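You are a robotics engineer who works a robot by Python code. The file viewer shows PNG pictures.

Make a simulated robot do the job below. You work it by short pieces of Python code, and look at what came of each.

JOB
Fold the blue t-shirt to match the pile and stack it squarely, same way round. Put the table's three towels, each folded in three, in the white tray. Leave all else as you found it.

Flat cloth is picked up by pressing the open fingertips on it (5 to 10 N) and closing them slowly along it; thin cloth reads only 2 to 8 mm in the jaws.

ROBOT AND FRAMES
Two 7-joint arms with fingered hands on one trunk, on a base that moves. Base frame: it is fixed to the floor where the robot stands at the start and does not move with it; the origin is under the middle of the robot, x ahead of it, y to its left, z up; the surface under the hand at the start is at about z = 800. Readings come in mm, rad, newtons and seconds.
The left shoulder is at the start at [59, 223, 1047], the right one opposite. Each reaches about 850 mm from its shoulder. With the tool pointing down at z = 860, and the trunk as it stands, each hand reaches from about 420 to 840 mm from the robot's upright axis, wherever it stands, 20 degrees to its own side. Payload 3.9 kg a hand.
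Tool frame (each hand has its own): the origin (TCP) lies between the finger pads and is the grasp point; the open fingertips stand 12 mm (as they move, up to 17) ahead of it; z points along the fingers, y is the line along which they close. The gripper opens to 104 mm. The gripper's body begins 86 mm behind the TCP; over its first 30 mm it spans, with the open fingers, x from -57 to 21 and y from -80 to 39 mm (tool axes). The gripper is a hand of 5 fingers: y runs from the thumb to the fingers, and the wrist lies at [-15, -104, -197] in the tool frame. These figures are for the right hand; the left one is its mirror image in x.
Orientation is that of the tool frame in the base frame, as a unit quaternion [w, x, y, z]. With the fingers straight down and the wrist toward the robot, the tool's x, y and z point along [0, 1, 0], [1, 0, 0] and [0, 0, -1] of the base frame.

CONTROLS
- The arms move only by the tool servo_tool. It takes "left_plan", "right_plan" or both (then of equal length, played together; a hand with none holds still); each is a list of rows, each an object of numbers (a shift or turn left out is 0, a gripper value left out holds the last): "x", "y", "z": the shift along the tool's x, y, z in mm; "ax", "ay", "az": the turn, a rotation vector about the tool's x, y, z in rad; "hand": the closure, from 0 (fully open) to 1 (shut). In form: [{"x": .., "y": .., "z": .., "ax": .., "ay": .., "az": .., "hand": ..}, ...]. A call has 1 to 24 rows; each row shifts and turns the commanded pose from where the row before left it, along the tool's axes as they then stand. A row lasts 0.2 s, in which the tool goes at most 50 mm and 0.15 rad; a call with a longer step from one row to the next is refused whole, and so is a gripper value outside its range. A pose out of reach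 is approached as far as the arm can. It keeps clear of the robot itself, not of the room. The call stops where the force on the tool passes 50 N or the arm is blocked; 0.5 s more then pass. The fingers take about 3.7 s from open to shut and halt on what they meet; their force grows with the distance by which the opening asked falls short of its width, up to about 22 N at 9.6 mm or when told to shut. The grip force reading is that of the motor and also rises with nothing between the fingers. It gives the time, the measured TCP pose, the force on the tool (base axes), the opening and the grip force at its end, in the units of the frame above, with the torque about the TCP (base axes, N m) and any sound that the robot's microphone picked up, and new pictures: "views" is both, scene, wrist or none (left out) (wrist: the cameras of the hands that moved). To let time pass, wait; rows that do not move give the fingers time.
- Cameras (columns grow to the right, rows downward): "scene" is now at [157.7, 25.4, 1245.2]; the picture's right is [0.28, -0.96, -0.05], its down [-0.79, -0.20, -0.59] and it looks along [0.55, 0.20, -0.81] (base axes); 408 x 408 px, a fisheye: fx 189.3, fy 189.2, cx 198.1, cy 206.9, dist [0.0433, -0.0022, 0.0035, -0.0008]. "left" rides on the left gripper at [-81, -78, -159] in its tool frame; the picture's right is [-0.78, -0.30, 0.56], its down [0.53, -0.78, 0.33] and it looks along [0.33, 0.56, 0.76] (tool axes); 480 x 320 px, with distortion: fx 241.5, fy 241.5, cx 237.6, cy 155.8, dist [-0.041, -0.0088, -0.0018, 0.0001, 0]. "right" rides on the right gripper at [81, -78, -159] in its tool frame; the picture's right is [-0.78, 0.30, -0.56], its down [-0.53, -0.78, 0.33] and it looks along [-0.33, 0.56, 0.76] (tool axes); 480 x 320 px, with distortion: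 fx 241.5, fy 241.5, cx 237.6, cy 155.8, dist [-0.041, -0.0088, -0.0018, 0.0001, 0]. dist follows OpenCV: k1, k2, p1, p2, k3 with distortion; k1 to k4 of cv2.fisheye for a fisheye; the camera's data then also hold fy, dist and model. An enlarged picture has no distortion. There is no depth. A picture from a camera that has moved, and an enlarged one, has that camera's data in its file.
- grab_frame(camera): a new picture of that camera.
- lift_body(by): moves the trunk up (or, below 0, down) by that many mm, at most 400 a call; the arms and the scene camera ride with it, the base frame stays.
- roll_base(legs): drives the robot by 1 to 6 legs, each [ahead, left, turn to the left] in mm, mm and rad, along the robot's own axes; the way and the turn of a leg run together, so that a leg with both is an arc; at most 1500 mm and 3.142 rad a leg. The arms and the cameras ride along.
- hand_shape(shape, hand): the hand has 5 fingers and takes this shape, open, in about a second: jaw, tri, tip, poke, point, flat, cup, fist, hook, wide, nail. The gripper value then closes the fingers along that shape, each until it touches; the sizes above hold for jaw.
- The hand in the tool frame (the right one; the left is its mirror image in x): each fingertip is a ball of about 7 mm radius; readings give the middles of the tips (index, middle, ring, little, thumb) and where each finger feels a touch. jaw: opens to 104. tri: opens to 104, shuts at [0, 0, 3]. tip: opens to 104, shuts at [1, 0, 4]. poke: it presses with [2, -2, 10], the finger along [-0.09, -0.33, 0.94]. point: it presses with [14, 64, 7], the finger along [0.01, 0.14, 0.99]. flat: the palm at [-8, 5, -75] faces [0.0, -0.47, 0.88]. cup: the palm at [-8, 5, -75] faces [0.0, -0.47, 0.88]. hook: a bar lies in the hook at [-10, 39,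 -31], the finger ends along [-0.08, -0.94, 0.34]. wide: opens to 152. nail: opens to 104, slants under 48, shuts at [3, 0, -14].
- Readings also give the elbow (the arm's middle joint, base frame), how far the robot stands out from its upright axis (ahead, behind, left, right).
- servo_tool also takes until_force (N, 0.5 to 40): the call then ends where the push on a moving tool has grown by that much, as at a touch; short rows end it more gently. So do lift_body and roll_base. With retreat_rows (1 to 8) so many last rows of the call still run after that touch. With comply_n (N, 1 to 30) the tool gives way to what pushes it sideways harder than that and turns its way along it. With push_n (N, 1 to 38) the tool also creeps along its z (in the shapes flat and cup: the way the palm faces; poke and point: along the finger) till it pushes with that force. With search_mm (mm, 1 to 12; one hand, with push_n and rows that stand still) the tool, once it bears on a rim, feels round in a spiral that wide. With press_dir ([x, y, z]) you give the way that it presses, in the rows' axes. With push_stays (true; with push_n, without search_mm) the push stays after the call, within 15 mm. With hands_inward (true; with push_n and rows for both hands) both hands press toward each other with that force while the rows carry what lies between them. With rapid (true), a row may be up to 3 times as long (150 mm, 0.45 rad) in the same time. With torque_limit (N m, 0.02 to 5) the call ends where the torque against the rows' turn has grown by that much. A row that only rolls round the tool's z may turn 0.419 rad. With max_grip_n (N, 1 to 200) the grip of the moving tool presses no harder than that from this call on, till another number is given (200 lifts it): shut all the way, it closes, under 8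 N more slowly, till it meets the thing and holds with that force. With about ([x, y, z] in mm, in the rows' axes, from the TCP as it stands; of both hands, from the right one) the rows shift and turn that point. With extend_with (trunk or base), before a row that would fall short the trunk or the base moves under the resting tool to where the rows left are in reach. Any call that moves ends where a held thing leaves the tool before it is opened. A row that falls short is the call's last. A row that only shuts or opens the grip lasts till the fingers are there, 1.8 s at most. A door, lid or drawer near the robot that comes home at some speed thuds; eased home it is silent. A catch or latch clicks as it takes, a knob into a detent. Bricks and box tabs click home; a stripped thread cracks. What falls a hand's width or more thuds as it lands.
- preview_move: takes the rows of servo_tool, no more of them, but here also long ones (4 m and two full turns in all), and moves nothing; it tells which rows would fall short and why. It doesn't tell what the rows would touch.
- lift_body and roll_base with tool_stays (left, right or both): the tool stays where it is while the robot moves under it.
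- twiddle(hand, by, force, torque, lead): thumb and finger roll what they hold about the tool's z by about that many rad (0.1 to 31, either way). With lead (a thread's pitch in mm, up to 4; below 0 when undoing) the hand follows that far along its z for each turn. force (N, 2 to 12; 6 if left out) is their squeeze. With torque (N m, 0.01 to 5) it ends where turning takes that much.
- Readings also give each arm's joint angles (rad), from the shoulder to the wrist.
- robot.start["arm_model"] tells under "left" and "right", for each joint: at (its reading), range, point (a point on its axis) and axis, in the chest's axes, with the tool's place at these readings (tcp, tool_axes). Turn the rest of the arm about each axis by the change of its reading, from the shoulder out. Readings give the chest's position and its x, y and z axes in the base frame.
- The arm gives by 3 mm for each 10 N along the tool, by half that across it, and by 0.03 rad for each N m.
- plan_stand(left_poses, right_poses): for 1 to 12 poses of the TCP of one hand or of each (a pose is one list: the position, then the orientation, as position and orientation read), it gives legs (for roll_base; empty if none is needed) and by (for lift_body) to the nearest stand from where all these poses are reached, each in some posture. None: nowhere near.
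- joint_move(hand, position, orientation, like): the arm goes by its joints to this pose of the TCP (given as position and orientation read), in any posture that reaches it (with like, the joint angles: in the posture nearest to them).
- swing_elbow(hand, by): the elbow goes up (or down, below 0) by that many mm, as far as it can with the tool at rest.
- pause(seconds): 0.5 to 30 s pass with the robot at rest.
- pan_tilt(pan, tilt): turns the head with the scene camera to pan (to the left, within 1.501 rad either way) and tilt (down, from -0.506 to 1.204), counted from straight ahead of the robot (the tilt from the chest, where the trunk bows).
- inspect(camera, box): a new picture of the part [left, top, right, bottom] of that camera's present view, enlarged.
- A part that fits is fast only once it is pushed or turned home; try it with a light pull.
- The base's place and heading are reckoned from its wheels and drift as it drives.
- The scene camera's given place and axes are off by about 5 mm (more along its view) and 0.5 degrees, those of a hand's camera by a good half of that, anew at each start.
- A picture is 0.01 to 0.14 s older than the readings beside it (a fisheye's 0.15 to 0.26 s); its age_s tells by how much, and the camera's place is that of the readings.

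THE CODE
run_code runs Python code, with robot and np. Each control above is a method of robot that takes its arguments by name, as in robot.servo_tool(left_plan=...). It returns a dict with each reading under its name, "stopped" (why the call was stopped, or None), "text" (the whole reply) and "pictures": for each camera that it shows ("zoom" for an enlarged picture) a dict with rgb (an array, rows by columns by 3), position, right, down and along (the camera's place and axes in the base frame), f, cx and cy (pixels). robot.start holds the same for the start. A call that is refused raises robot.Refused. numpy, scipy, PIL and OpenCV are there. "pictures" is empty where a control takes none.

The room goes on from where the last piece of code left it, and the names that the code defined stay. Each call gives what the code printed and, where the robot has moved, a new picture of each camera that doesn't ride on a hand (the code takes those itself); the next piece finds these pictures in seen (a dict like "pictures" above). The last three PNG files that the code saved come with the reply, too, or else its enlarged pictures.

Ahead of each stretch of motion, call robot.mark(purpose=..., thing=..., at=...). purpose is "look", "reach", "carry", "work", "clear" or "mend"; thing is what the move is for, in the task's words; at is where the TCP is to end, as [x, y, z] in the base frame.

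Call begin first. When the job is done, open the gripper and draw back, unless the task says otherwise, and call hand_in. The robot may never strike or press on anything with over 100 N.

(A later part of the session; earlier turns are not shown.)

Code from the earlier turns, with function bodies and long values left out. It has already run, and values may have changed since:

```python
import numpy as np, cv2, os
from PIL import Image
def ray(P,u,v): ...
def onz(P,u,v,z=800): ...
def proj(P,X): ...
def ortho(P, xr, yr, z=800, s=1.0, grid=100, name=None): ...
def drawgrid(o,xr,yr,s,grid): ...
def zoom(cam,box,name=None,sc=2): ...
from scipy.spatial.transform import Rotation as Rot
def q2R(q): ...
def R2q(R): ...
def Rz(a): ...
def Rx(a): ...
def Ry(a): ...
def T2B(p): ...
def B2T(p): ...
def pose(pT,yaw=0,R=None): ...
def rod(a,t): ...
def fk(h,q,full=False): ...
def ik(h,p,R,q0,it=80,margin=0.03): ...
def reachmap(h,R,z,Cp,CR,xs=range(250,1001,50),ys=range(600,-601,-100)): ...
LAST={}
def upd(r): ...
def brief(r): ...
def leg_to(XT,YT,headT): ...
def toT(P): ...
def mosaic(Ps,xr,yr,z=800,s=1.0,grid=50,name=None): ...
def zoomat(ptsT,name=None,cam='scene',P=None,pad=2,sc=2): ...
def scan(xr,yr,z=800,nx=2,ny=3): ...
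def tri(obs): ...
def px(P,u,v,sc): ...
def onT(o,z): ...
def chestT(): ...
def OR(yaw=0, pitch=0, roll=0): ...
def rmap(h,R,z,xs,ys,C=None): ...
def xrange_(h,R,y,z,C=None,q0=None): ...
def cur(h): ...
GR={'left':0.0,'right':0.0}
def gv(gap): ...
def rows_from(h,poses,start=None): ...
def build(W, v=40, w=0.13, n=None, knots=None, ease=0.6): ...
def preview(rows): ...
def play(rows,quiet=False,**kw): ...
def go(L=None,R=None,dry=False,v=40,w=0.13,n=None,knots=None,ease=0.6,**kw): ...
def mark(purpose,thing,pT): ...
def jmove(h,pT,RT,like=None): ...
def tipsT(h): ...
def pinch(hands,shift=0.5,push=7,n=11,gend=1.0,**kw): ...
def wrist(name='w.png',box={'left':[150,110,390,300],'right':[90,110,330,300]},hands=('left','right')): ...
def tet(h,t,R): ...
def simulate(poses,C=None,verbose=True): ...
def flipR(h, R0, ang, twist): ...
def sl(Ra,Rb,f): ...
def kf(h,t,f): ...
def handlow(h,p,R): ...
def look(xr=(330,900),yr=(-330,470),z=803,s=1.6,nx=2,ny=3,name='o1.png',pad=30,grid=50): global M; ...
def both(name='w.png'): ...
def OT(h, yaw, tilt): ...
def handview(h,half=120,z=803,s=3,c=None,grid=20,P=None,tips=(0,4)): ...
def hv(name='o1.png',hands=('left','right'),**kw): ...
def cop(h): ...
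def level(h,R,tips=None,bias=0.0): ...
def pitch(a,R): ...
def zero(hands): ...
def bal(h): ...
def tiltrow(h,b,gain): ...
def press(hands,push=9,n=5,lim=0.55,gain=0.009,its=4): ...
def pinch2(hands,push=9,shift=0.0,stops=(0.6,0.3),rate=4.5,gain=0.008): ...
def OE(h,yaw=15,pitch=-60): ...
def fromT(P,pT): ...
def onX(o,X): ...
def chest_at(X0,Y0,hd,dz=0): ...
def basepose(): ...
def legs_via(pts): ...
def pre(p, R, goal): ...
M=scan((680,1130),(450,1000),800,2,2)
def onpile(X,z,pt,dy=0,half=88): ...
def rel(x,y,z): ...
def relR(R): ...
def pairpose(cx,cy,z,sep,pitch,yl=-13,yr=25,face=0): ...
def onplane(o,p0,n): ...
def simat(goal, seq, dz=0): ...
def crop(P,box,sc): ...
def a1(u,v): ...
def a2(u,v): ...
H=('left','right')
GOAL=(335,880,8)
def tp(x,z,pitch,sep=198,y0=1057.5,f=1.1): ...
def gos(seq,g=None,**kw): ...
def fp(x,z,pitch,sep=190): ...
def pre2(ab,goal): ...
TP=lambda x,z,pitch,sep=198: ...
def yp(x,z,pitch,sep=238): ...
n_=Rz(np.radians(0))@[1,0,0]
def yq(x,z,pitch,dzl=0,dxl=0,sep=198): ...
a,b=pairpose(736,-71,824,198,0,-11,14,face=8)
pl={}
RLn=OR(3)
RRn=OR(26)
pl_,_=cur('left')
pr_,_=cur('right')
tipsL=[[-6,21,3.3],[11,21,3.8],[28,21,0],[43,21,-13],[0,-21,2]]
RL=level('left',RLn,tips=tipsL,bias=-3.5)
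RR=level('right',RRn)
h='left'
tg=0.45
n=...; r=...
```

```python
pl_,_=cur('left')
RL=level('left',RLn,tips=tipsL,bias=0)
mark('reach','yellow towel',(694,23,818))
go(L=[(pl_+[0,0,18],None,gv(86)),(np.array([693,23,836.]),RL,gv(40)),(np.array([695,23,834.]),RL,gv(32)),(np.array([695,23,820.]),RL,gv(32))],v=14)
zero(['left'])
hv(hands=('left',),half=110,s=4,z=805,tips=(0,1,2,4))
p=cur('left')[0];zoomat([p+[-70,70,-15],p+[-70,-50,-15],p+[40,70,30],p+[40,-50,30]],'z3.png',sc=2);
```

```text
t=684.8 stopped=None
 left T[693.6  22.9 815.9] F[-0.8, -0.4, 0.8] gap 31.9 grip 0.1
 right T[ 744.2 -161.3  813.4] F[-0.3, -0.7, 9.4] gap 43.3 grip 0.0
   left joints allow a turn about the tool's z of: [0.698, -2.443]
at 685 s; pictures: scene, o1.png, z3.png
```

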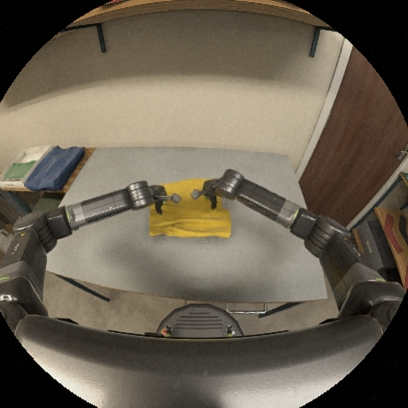

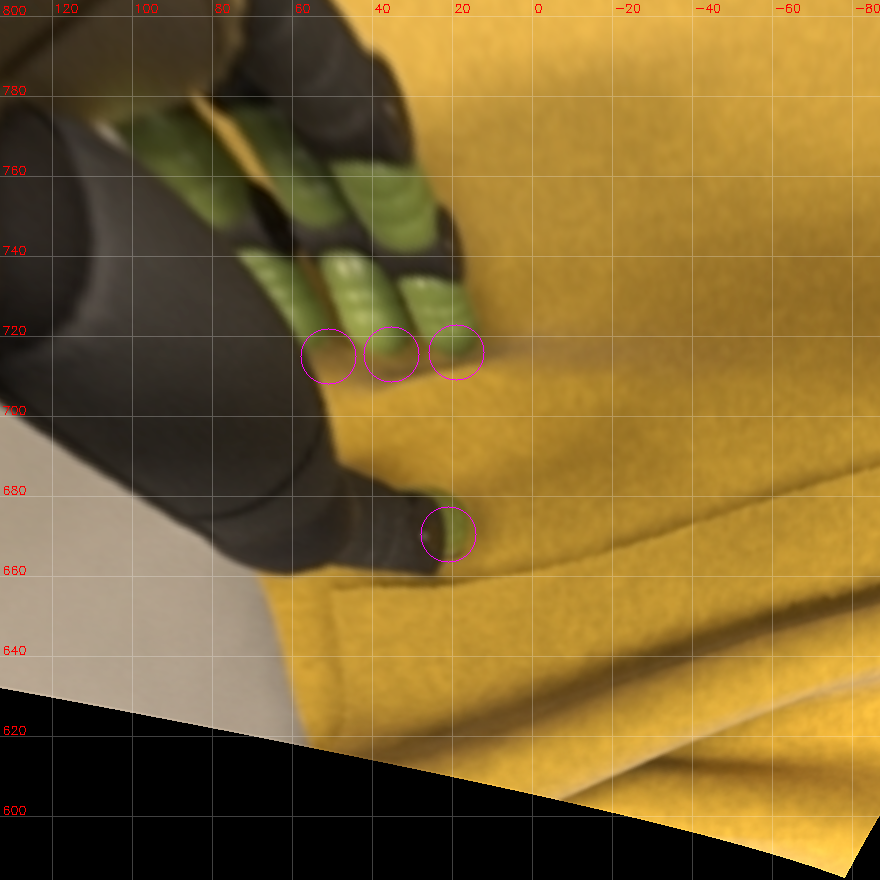

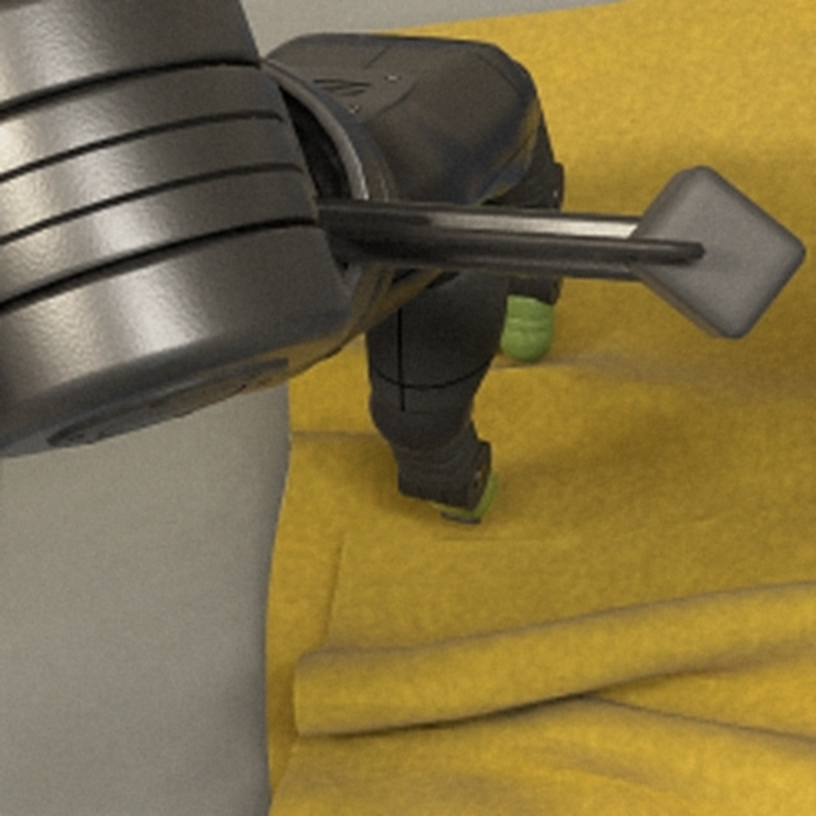

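```python
mark('work','yellow towel',(728,-66,813))
press(H,push=8.5,lim=0.45)
r=pinch2(H,push=8,stops=(0.5,),shift=0.28);brief(r)
print(LAST['left_fingertips'],LAST['right_fingertips'])
A_=zoom('left',[185,135,295,235])['rgb'];B_=zoom('right',[185,135,295,235])['rgb']
Image.fromarray(np.hstack([A_,B_])).resize((1632,544)).save('z2.png')
look(xr=(520,940),yr=(-280,130),z=804,s=2,nx=2,ny=2,name='z1.png')
```

```text
balance {'left': [-0.67, 8.0], 'right': [0.18, 7.6]} {'left': 814.1, 'right': 813.9}
balance {'left': [-0.13, 7.4], 'right': [0.27, 7.5]} {'left': 813.9, 'right': 813.7}
  {'left': (16.7, 6.8, [0.54, 9.0]), 'right': (16.0, 2.6, [0.9, 8.0])} None
  {'left': (6.5, 22.0, [0.62, 7.4]), 'right': (6.8, 22.5, [1.47, 8.0])} None
t=691.0 stopped=None
 left T[703.4  23.1 812.9] F[-2.1, -0.2, 8.2] gap 6.5 grip 22.0
 right T[ 753.3 -155.3  812.6] F[-2.9, -0.6, 8.3] gap 6.8 grip 22.5
   left joints allow a turn about the tool's z of: [0.698, -2.269]
   right joints allow a turn about the tool's z of: [1.745, -1.396]
[[-7.2, 10.7, 2.4], [11.1, 8.4, 2.8], [26.6, 5.1, 0.2], [42.6, 6.9, -12.0], [-1.4, -6.0, 1.3]] [[4.7, 10.1, 3.0], [-11.7, 9.1, 1.7], [-27.0, 5.5, -0.2], [-43.0, 7.5, -12.7], [0.6, -4.8, 1.2]]
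at 691 s; pictures: scene, z2.png, z1.png
```

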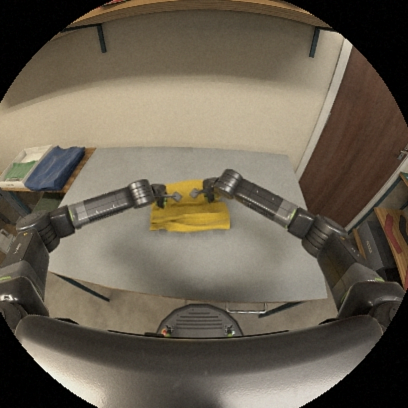

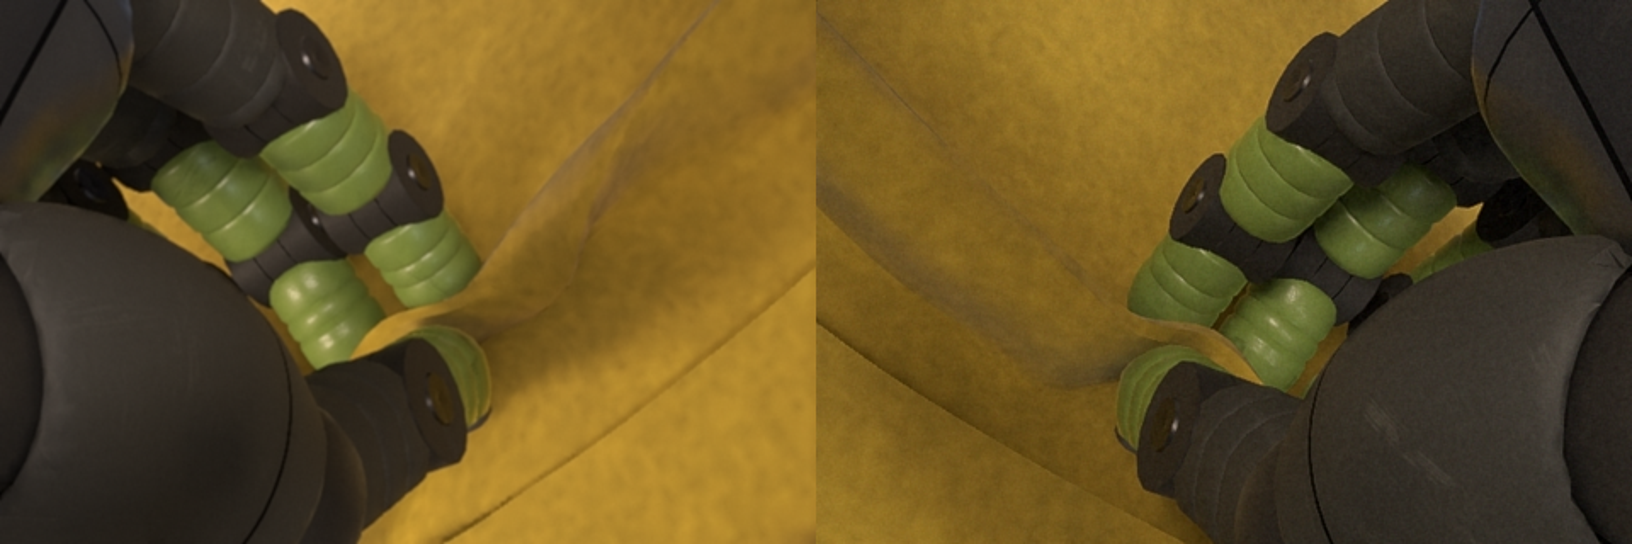

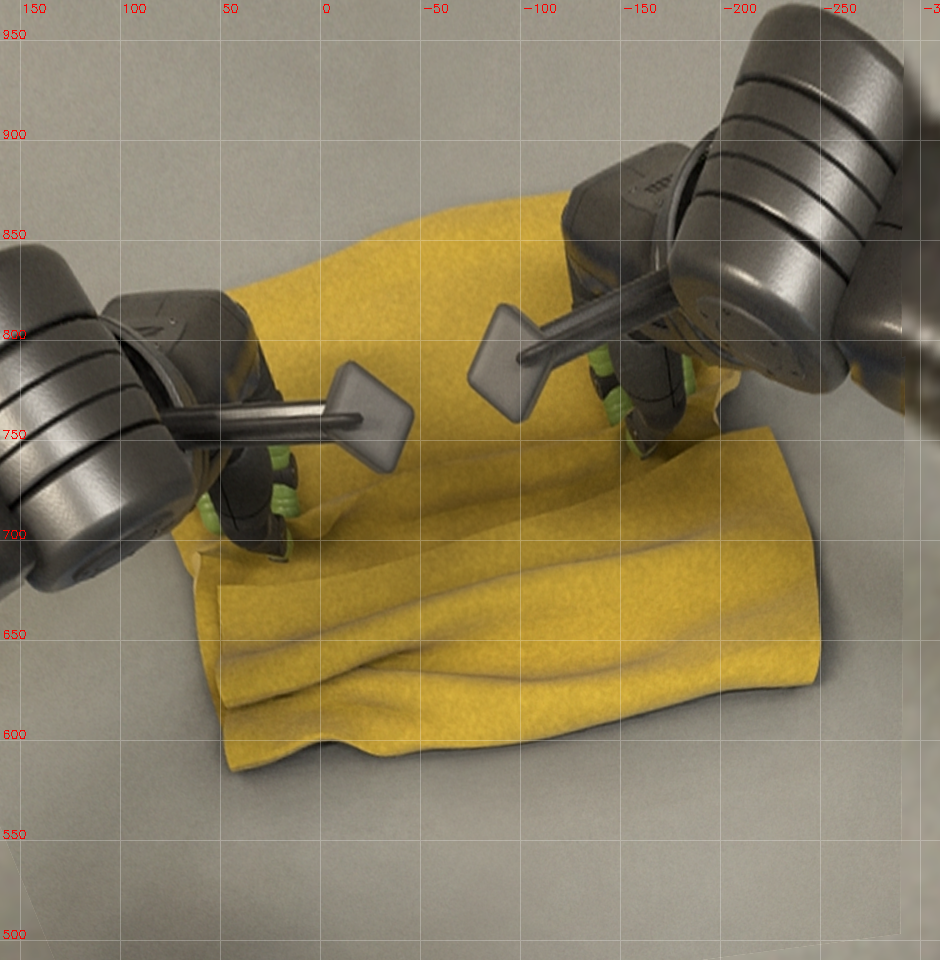

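```python
SEP=189
fin=pre2(pairpose(945,1057,1208,SEP,-8,-12,14,face=1),GOAL)
mark('carry','yellow towel',(fin[0][0]+fin[1][0])/2)
r=gos([pairpose(728,-66,850,187,0,-12,12,face=15.5),pairpose(740,-55,1000,SEP,-3,-12,13,face=11),fin],v=30)
c=(cur('left')[0]+cur('right')[0])/2
Zh=zoomat([c+[0,190,20],c+[0,-190,20],c+[0,190,-370],c+[0,-190,-370]],'z1.png',sc=2)
both()
```

```text
t=695.4 stopped=None
 left T[ 800.4   76.6 1202.1] F[-0.2, -0.5, -0.7] gap 3.4 grip 22.3
 right T[ 801.4 -109.6 1202.1] F[-0.7, 0.2, -0.3] gap 2.3 grip 22.2
   left joints allow a turn about the tool's z of: [1.047, -1.745]
   right joints allow a turn about the tool's z of: [1.047, -1.396]
at 698 s; pictures: scene, z1.png, w.png
```

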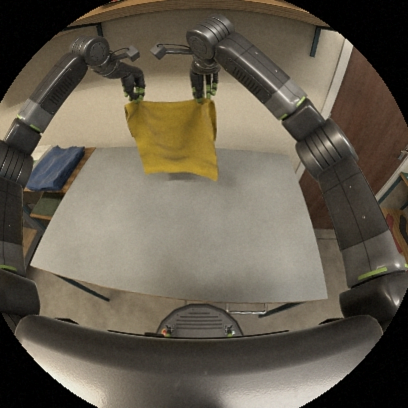

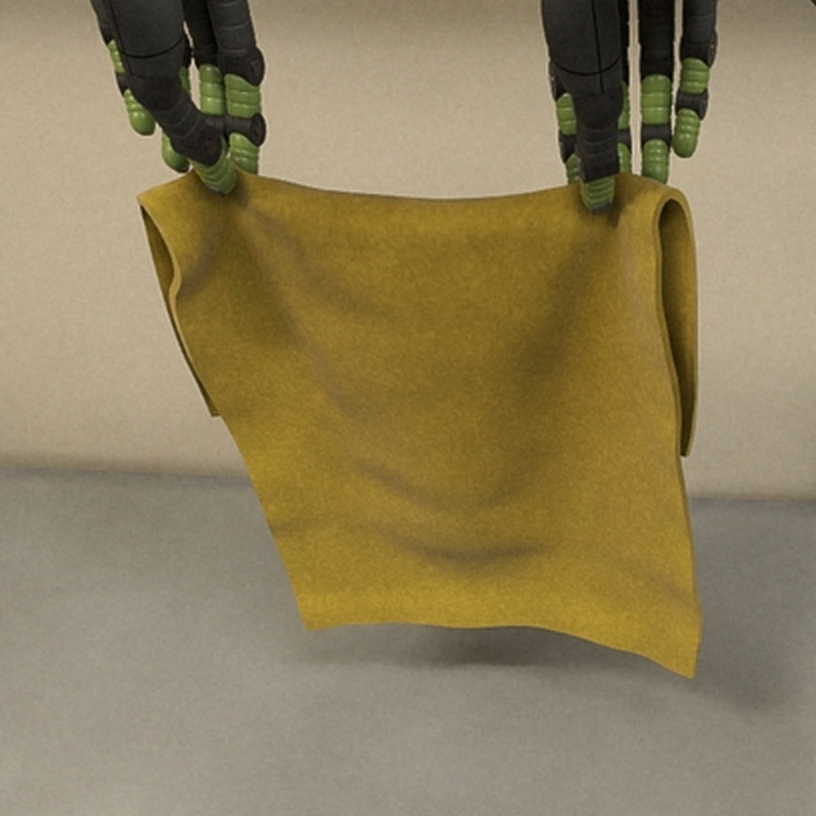

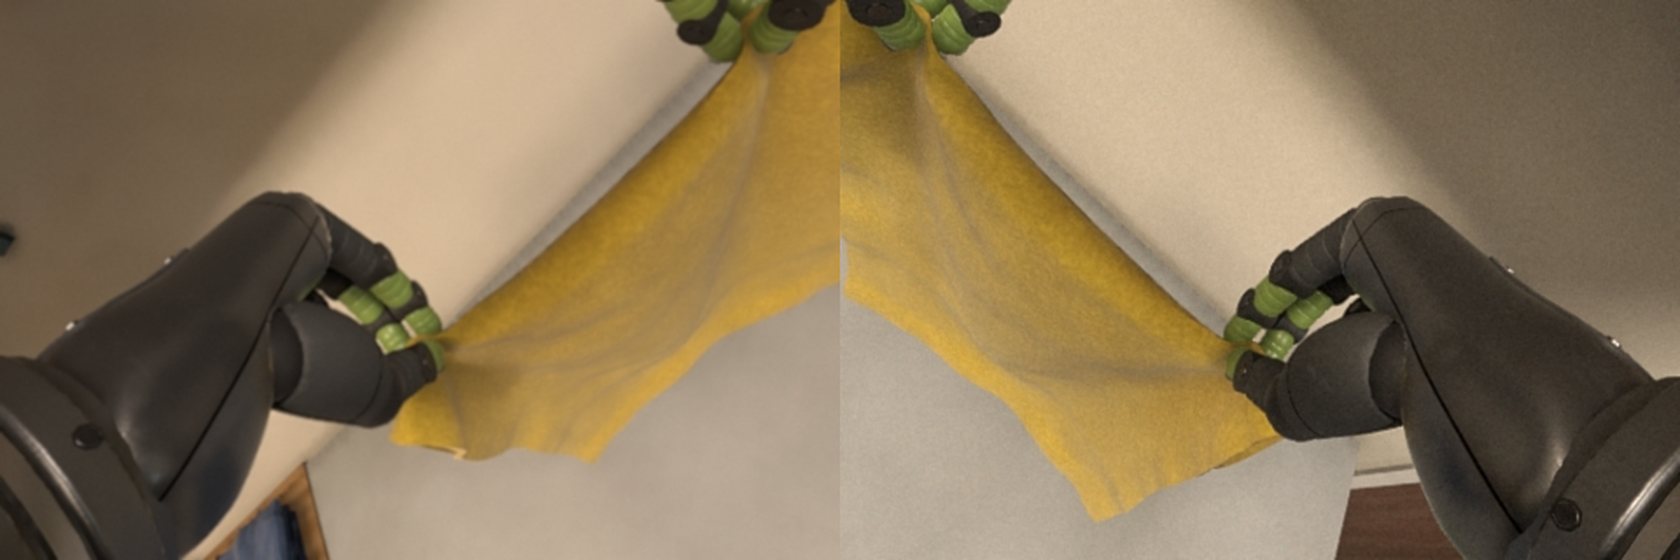

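```python
PL=robot.grab_frame(camera='left')['pictures']['left'];PR=robot.grab_frame(camera='right')['pictures']['right'];sc=840/480
Zh2=zoomat([c+[0,190,20],c+[0,-190,20],c+[0,190,-370],c+[0,-190,-370]],'z1.png',sc=2)
BL=tri([px(Zh,307,629,2),px(PL,594,462,sc)]);BR=tri([px(Zh,692,679,2),px(PR,1098-840,521,sc)])
print('BL',BL[0]-c,BL[1],'BR',BR[0]-c,BR[1])
for n,uv in dict(BL=(307,629),BM=(480,628),BR=(692,679),flapR=(690,457),flapL=(212,415),topL=(139,198),topR=(680,192)).items():
    print(n,[np.round(onplane(px(Zh,*uv,2),c+d*n_,n_)-c) for d in (0,15)])
```

```text
BL [  -2.7088458   119.70547555 -304.1       ] [0.5, 0.5] BR [ -32.5088458  -166.39452445 -288.1       ] [1.9, 1.9]
BL [array([   0.,  122., -307.]), array([  15.,  130., -321.])]
BM [array([   0.,  -10., -290.]), array([  15.,   -6., -304.])]
BR [array([   0., -165., -321.]), array([  15., -165., -336.])]
flapR [array([   0., -149., -141.]), array([  15., -149., -150.])]
flapL [array([   0.,  142., -137.]), array([  15.,  151., -146.])]
topL [array([  0., 144., -16.]), array([ 15., 152., -22.])]
topR [array([   0., -134.,    1.]), array([  15., -133.,   -5.])]
at 699 s; pictures: z1.png
```

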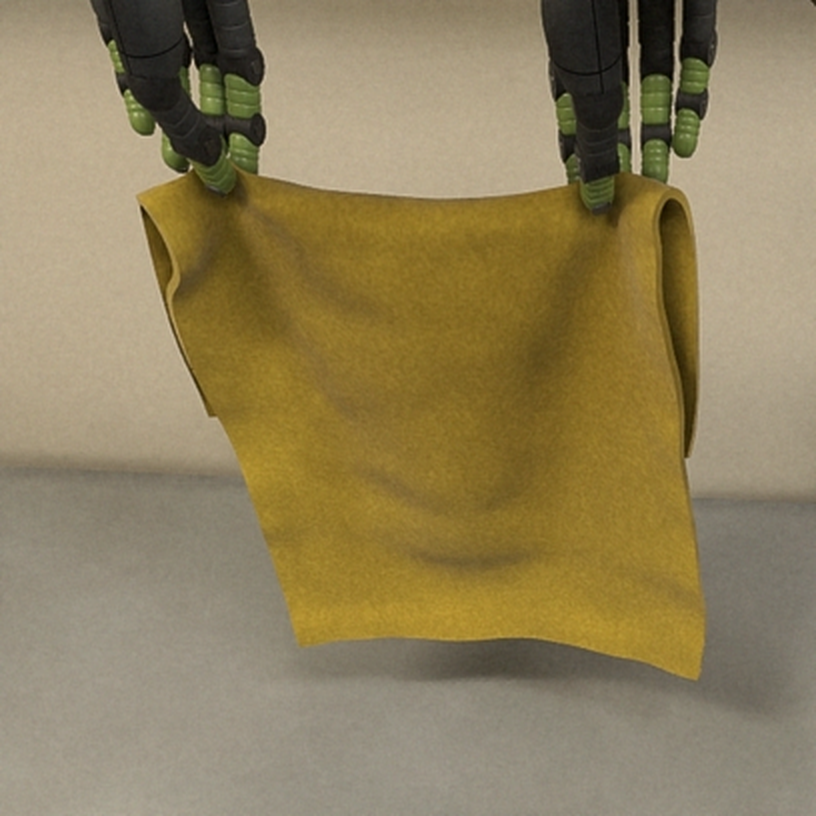

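```python
mark('carry','yellow towel',(945,1090,1205))
r=brief(robot.roll_base(legs=legs_via([(-10,230,7),(-40,885,7)])))
print(basepose())
look(xr=(300,1130),yr=(440,1400),z=803,s=1.1,nx=2,ny=3)
```

```text
t=705.5 stopped=None
 left T[ 551.8 1164.7 1202.4] F[-0.6, -0.5, -0.4] gap 3.4 grip 22.2
 right T[ 559.1  978.9 1201.5] F[-0.6, 0.6, -0.5] gap 2.3 grip 21.6
(array([-57.8537747 , 880.14489759,   0.        ]), np.float64(0.16530581901267477))
at 708 s; pictures: scene, o1.png
```

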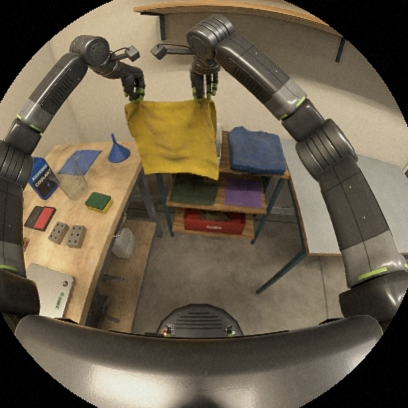

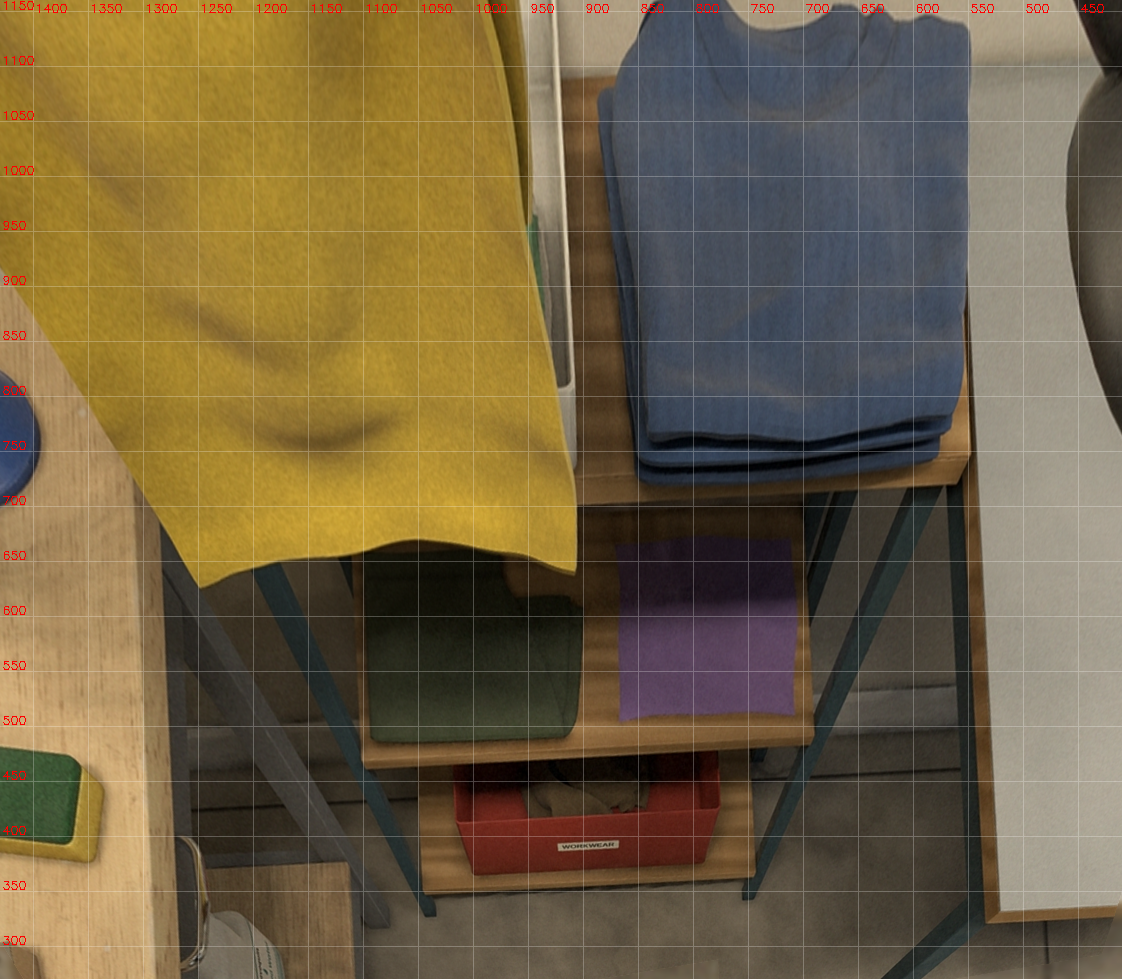

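```python
GOAL3=(326,888,10)
r=brief(robot.roll_base(legs=legs_via([GOAL3])))
print(basepose())
look(xr=(700,1130),yr=(820,1320),z=860,s=1.8,nx=2,ny=2)
mosaic(M,(700,1130),(820,1320),831,1.8,name='z2.png');
Zh=zoomat([[740,1260,800],[740,880,800],[1100,1260,1000],[1100,880,1000],[945,1077,1230]],'z1.png',sc=2)
```

```text
t=710.5 stopped=None
 left T[ 920.1 1184.5 1204.3] F[-0.2, -0.3, -0.4] gap 3.4 grip 22.1
 right T[ 930.5  998.4 1203.2] F[-0.4, 0.6, -0.4] gap 2.3 grip 21.9
(array([324.98249237, 889.40138838,   0.        ]), np.float64(0.18130581901267478))
at 714 s; pictures: scene, o1.png, z2.png, z1.png
```

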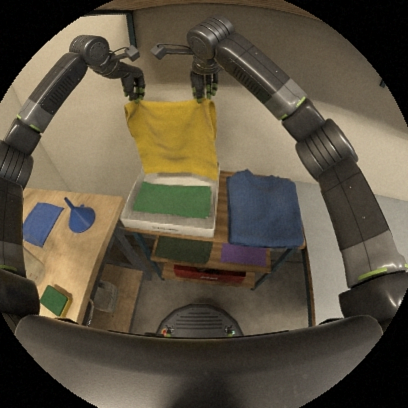

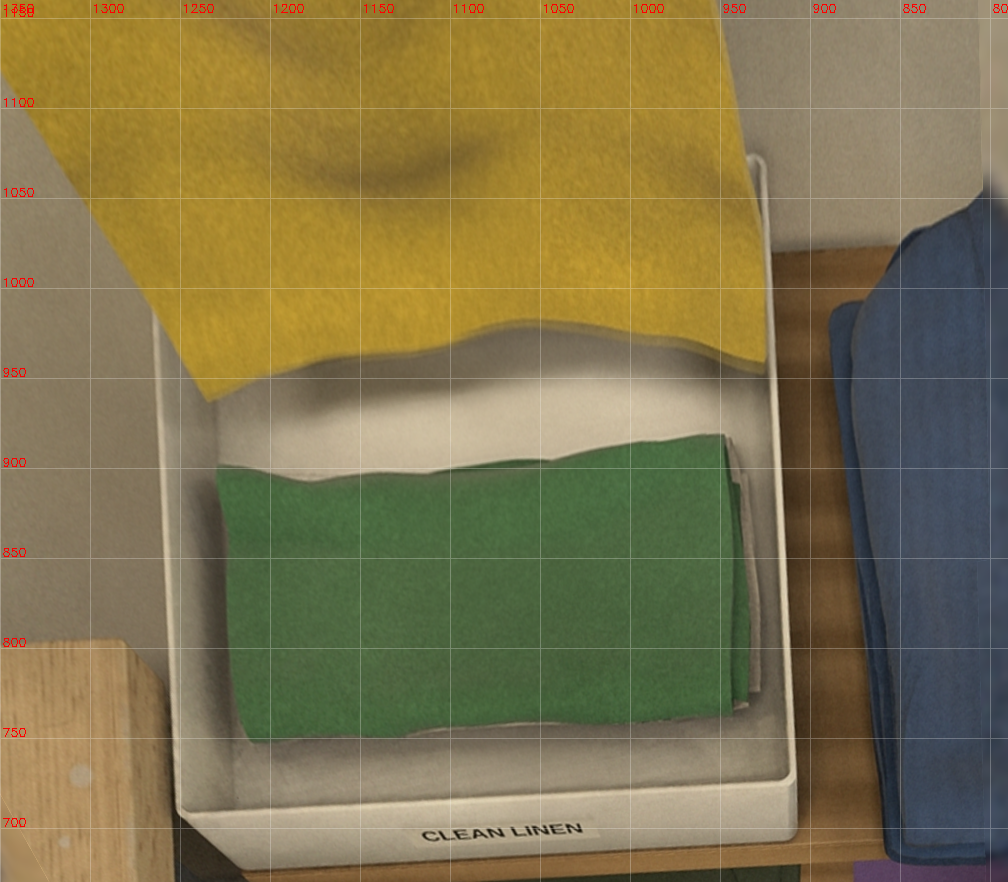

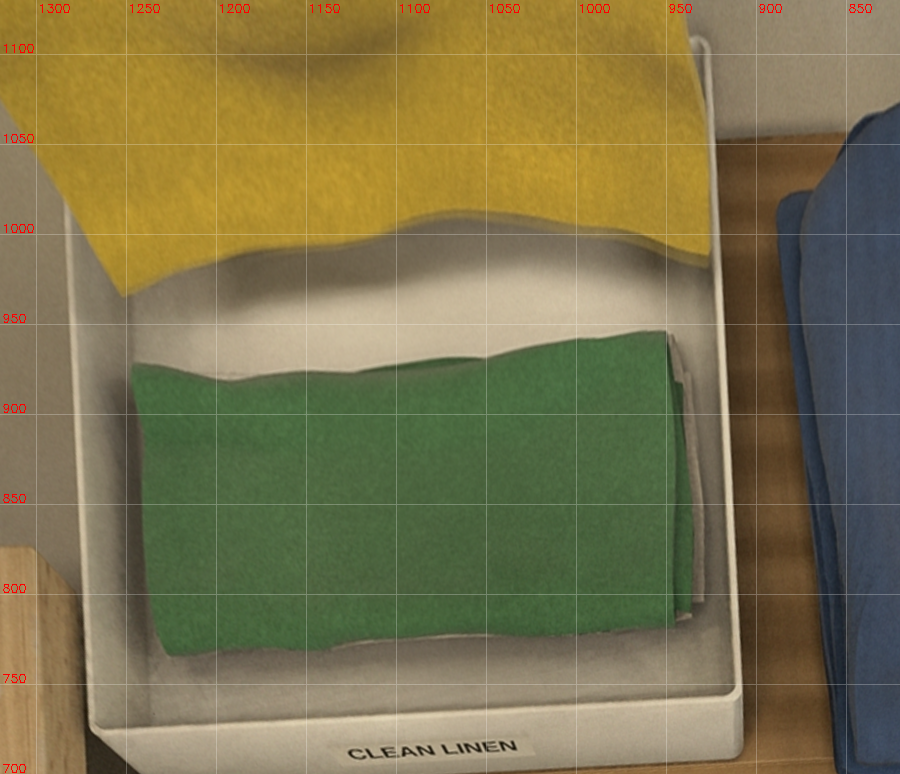

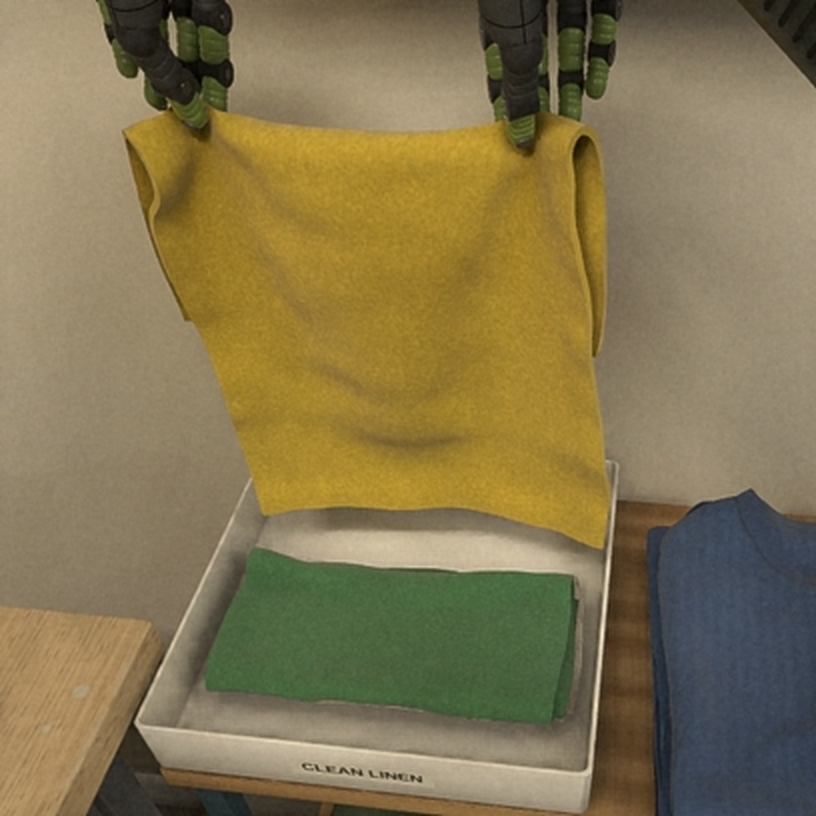

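```python
def TY(x,z,pitch,dy=0,dz=0,sep=SEP):
    a,b=pairpose(x,1094+dy+(x-955)*np.tan(np.radians(2.8)),z,sep,pitch,-12,14,face=2.8)
    return (a[0]+[0,0,dz],a[1]),(b[0]-[0,0,dz],b[1])
s1=[TY(958,1165,-10,8,4),TY(948,1132,-10,8,4),TY(920,1117,-10,8,4),TY(886,1091,-8,7,4),TY(835,1041,-5,5,4),TY(782,988,0,3,4)]
s2=[TY(800,974,4,2,3),TY(849,928,10,1,1),TY(906,874,18),TY(935,859,19)]
gos(s1+s2,v=25,dry=True)
mark('work','yellow towel',(782,1088,988))
gos(s1,v=16)
Zh=zoomat([[720,1270,800],[720,890,800],[1090,1270,860],[1090,890,860],[785,1087,1020]],'z1.png',sc=2)
hv(half=200,s=1.9,z=833,tips=(0,))
Z2=zoomat([[765,910,810],[765,1010,810],[960,910,810],[960,1010,810],[782,960,1000]],'z2.png',sc=2)
```

```text
26 rows: every row is in reach
left fingertips at the last pose, as now bent (base frame): [[677.0, 1350.0, 851.0], [672.0, 1366.0, 852.0], [669.0, 1382.0, 855.0], [674.0, 1399.0, 865.0], [663.0, 1353.0, 858.0]]
right fingertips at the last pose, as now bent (base frame): [[718.0, 1181.0, 851.0], [725.0, 1164.0, 852.0], [731.0, 1147.0, 854.0], [743.0, 1137.0, 864.0], [711.0, 1170.0, 858.0]]
t=719.0 stopped=None
 left T[ 779.6 1182.9  990.8] F[-0.3, -1.1, -0.4] gap 3.0 grip 21.5
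 right T[788.2 993.5 982.2] F[-0.5, 1.0, 0.0] gap 2.3 grip 21.9
   left joints allow a turn about the tool's z of: [3.316, -2.618]
   right joints allow a turn about the tool's z of: [2.269, -3.491]
at 719 s; pictures: scene, z1.png, o1.png, z2.png
```

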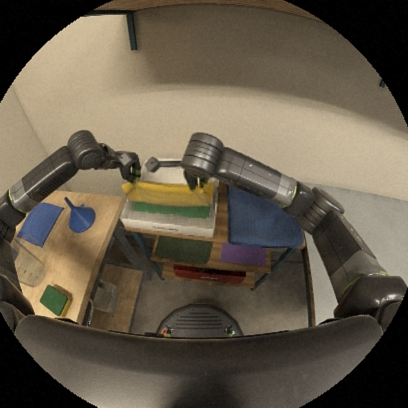

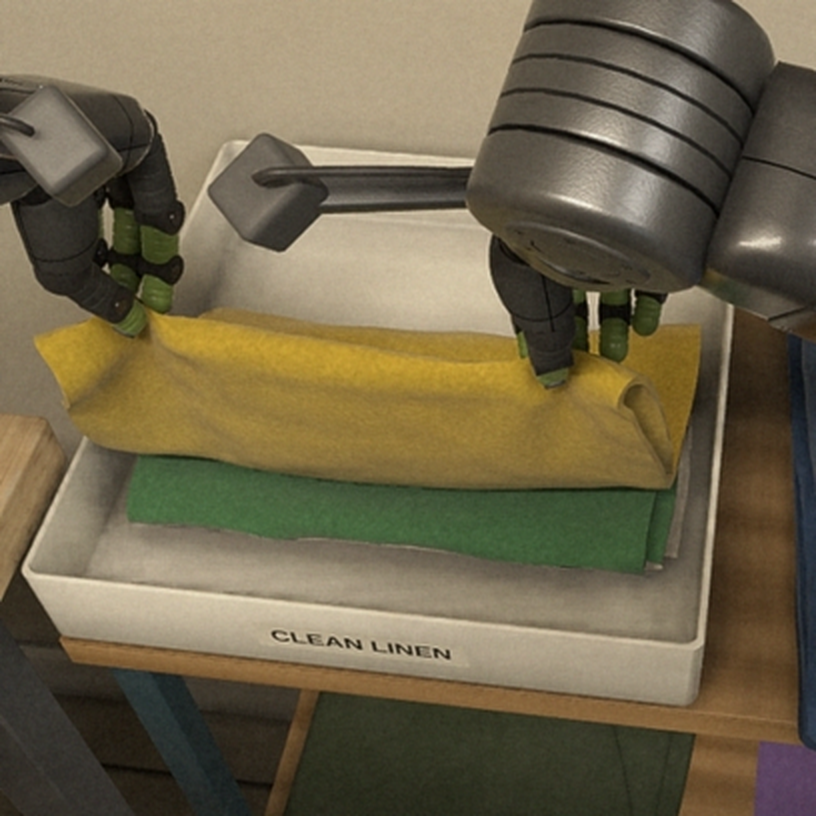

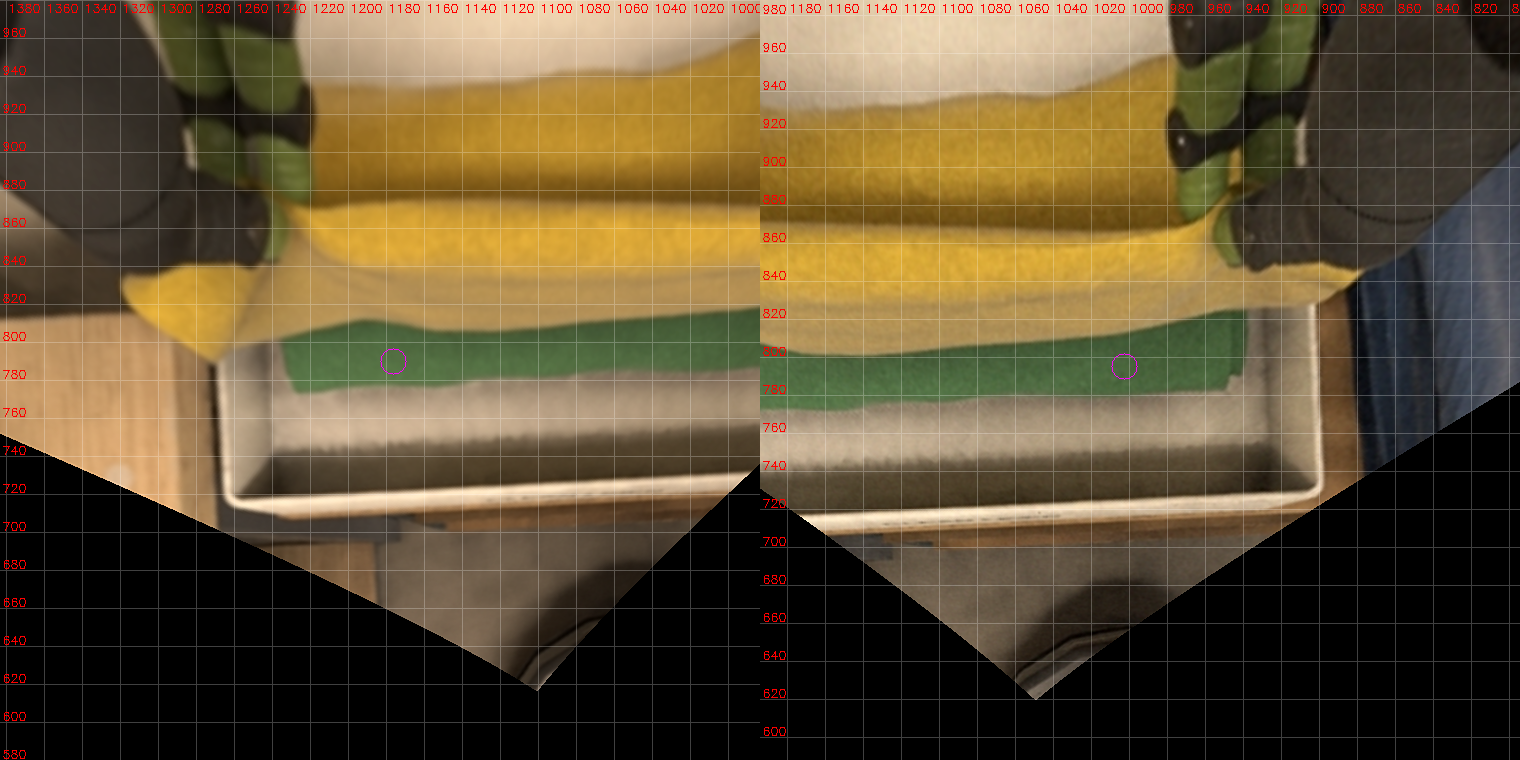

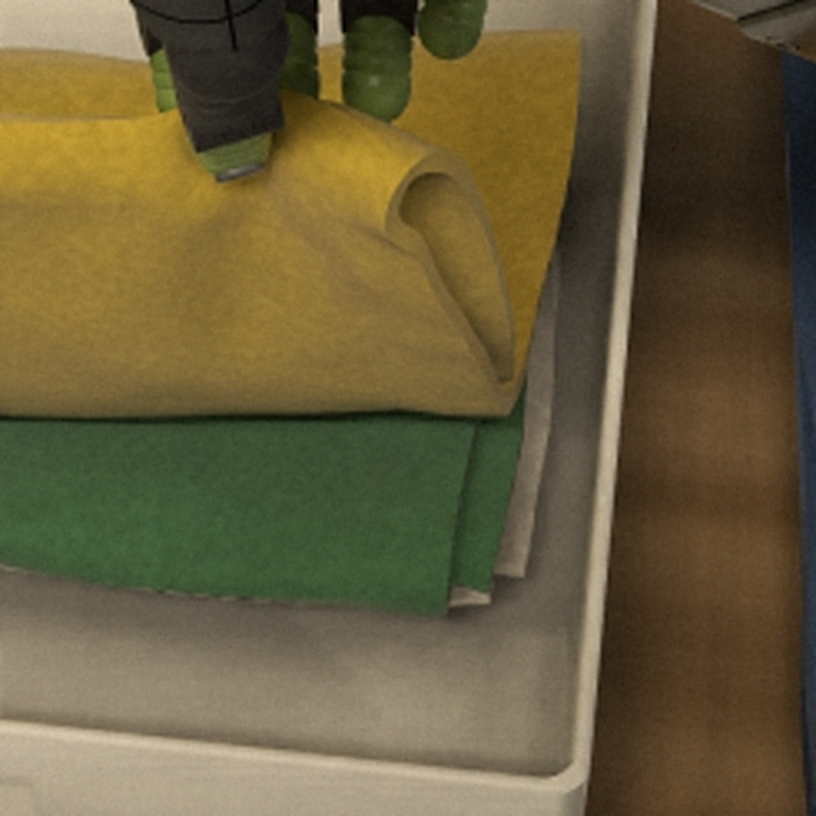

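```python
zoomat([[900,1260,830],[900,1160,830],[980,1260,830],[980,1160,830]],'z1.png',sc=1.6)
zoomat([[900,1260,830],[900,1130,830],[980,1260,830],[980,1130,830]],'z2.png',cam='right',sc=1.6)
zoomat([[900,1100,830],[900,920,830],[990,1100,830],[990,920,830]],'z3.png',cam='left',sc=1.6);
```

```text
at 719 s; pictures: z1.png, z2.png, z3.png
```

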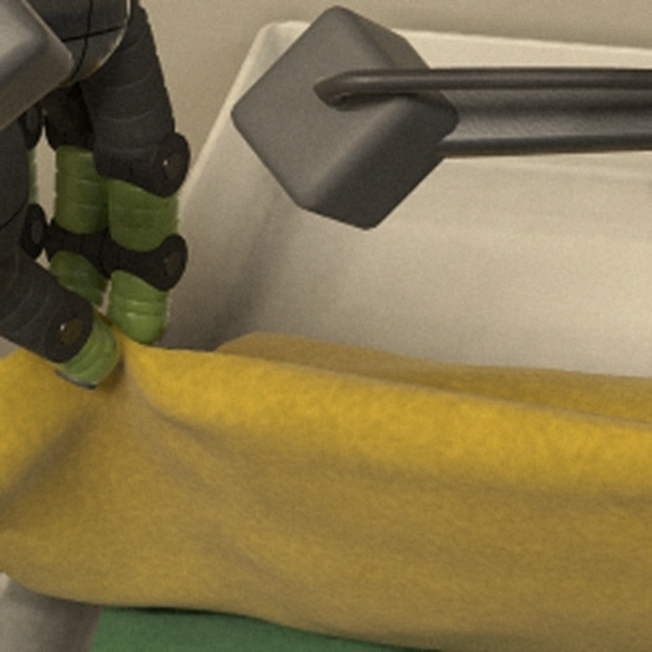

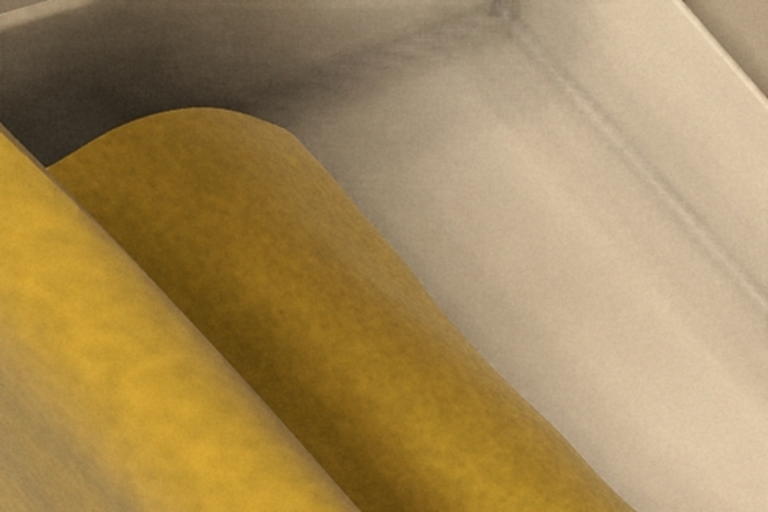

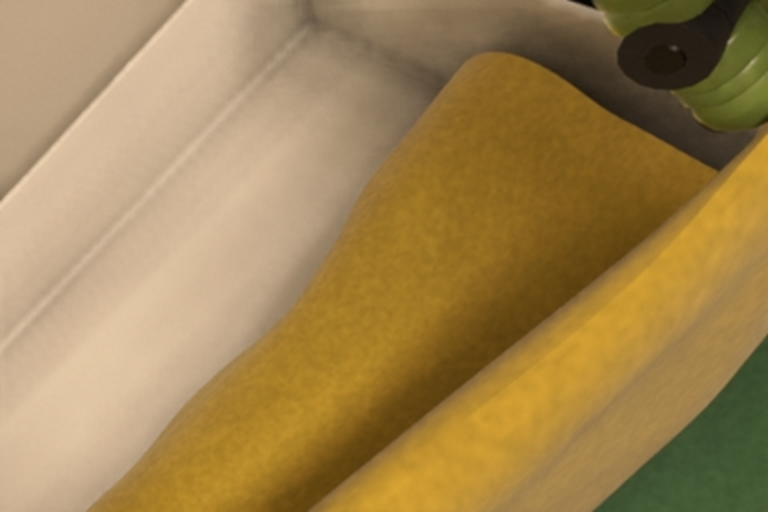

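```python
mark('mend','yellow towel',(848,1095,1091))
gos([TY(788,1040,-3,6,4),TY(846,1091,-6,8,4)],v=14)
hv(half=200,s=1.9,z=833,tips=(0,))
Zh=zoomat([[720,1270,800],[720,890,800],[1090,1270,860],[1090,890,860],[845,1087,1120]],'z1.png',sc=2)
both()
```

```text
t=721.8 stopped=None
 left T[ 841.  1190.4 1095.4] F[0.2, -0.9, -0.8] gap 3.0 grip 22.0
 right T[ 851.2 1002.2 1087.2] F[-1.1, 0.4, -0.3] gap 2.3 grip 21.5
   left joints allow a turn about the tool's z of: [2.094, -2.793]
   right joints allow a turn about the tool's z of: [1.745, -2.269]
at 723 s; pictures: scene, o1.png, z1.png, w.png
```

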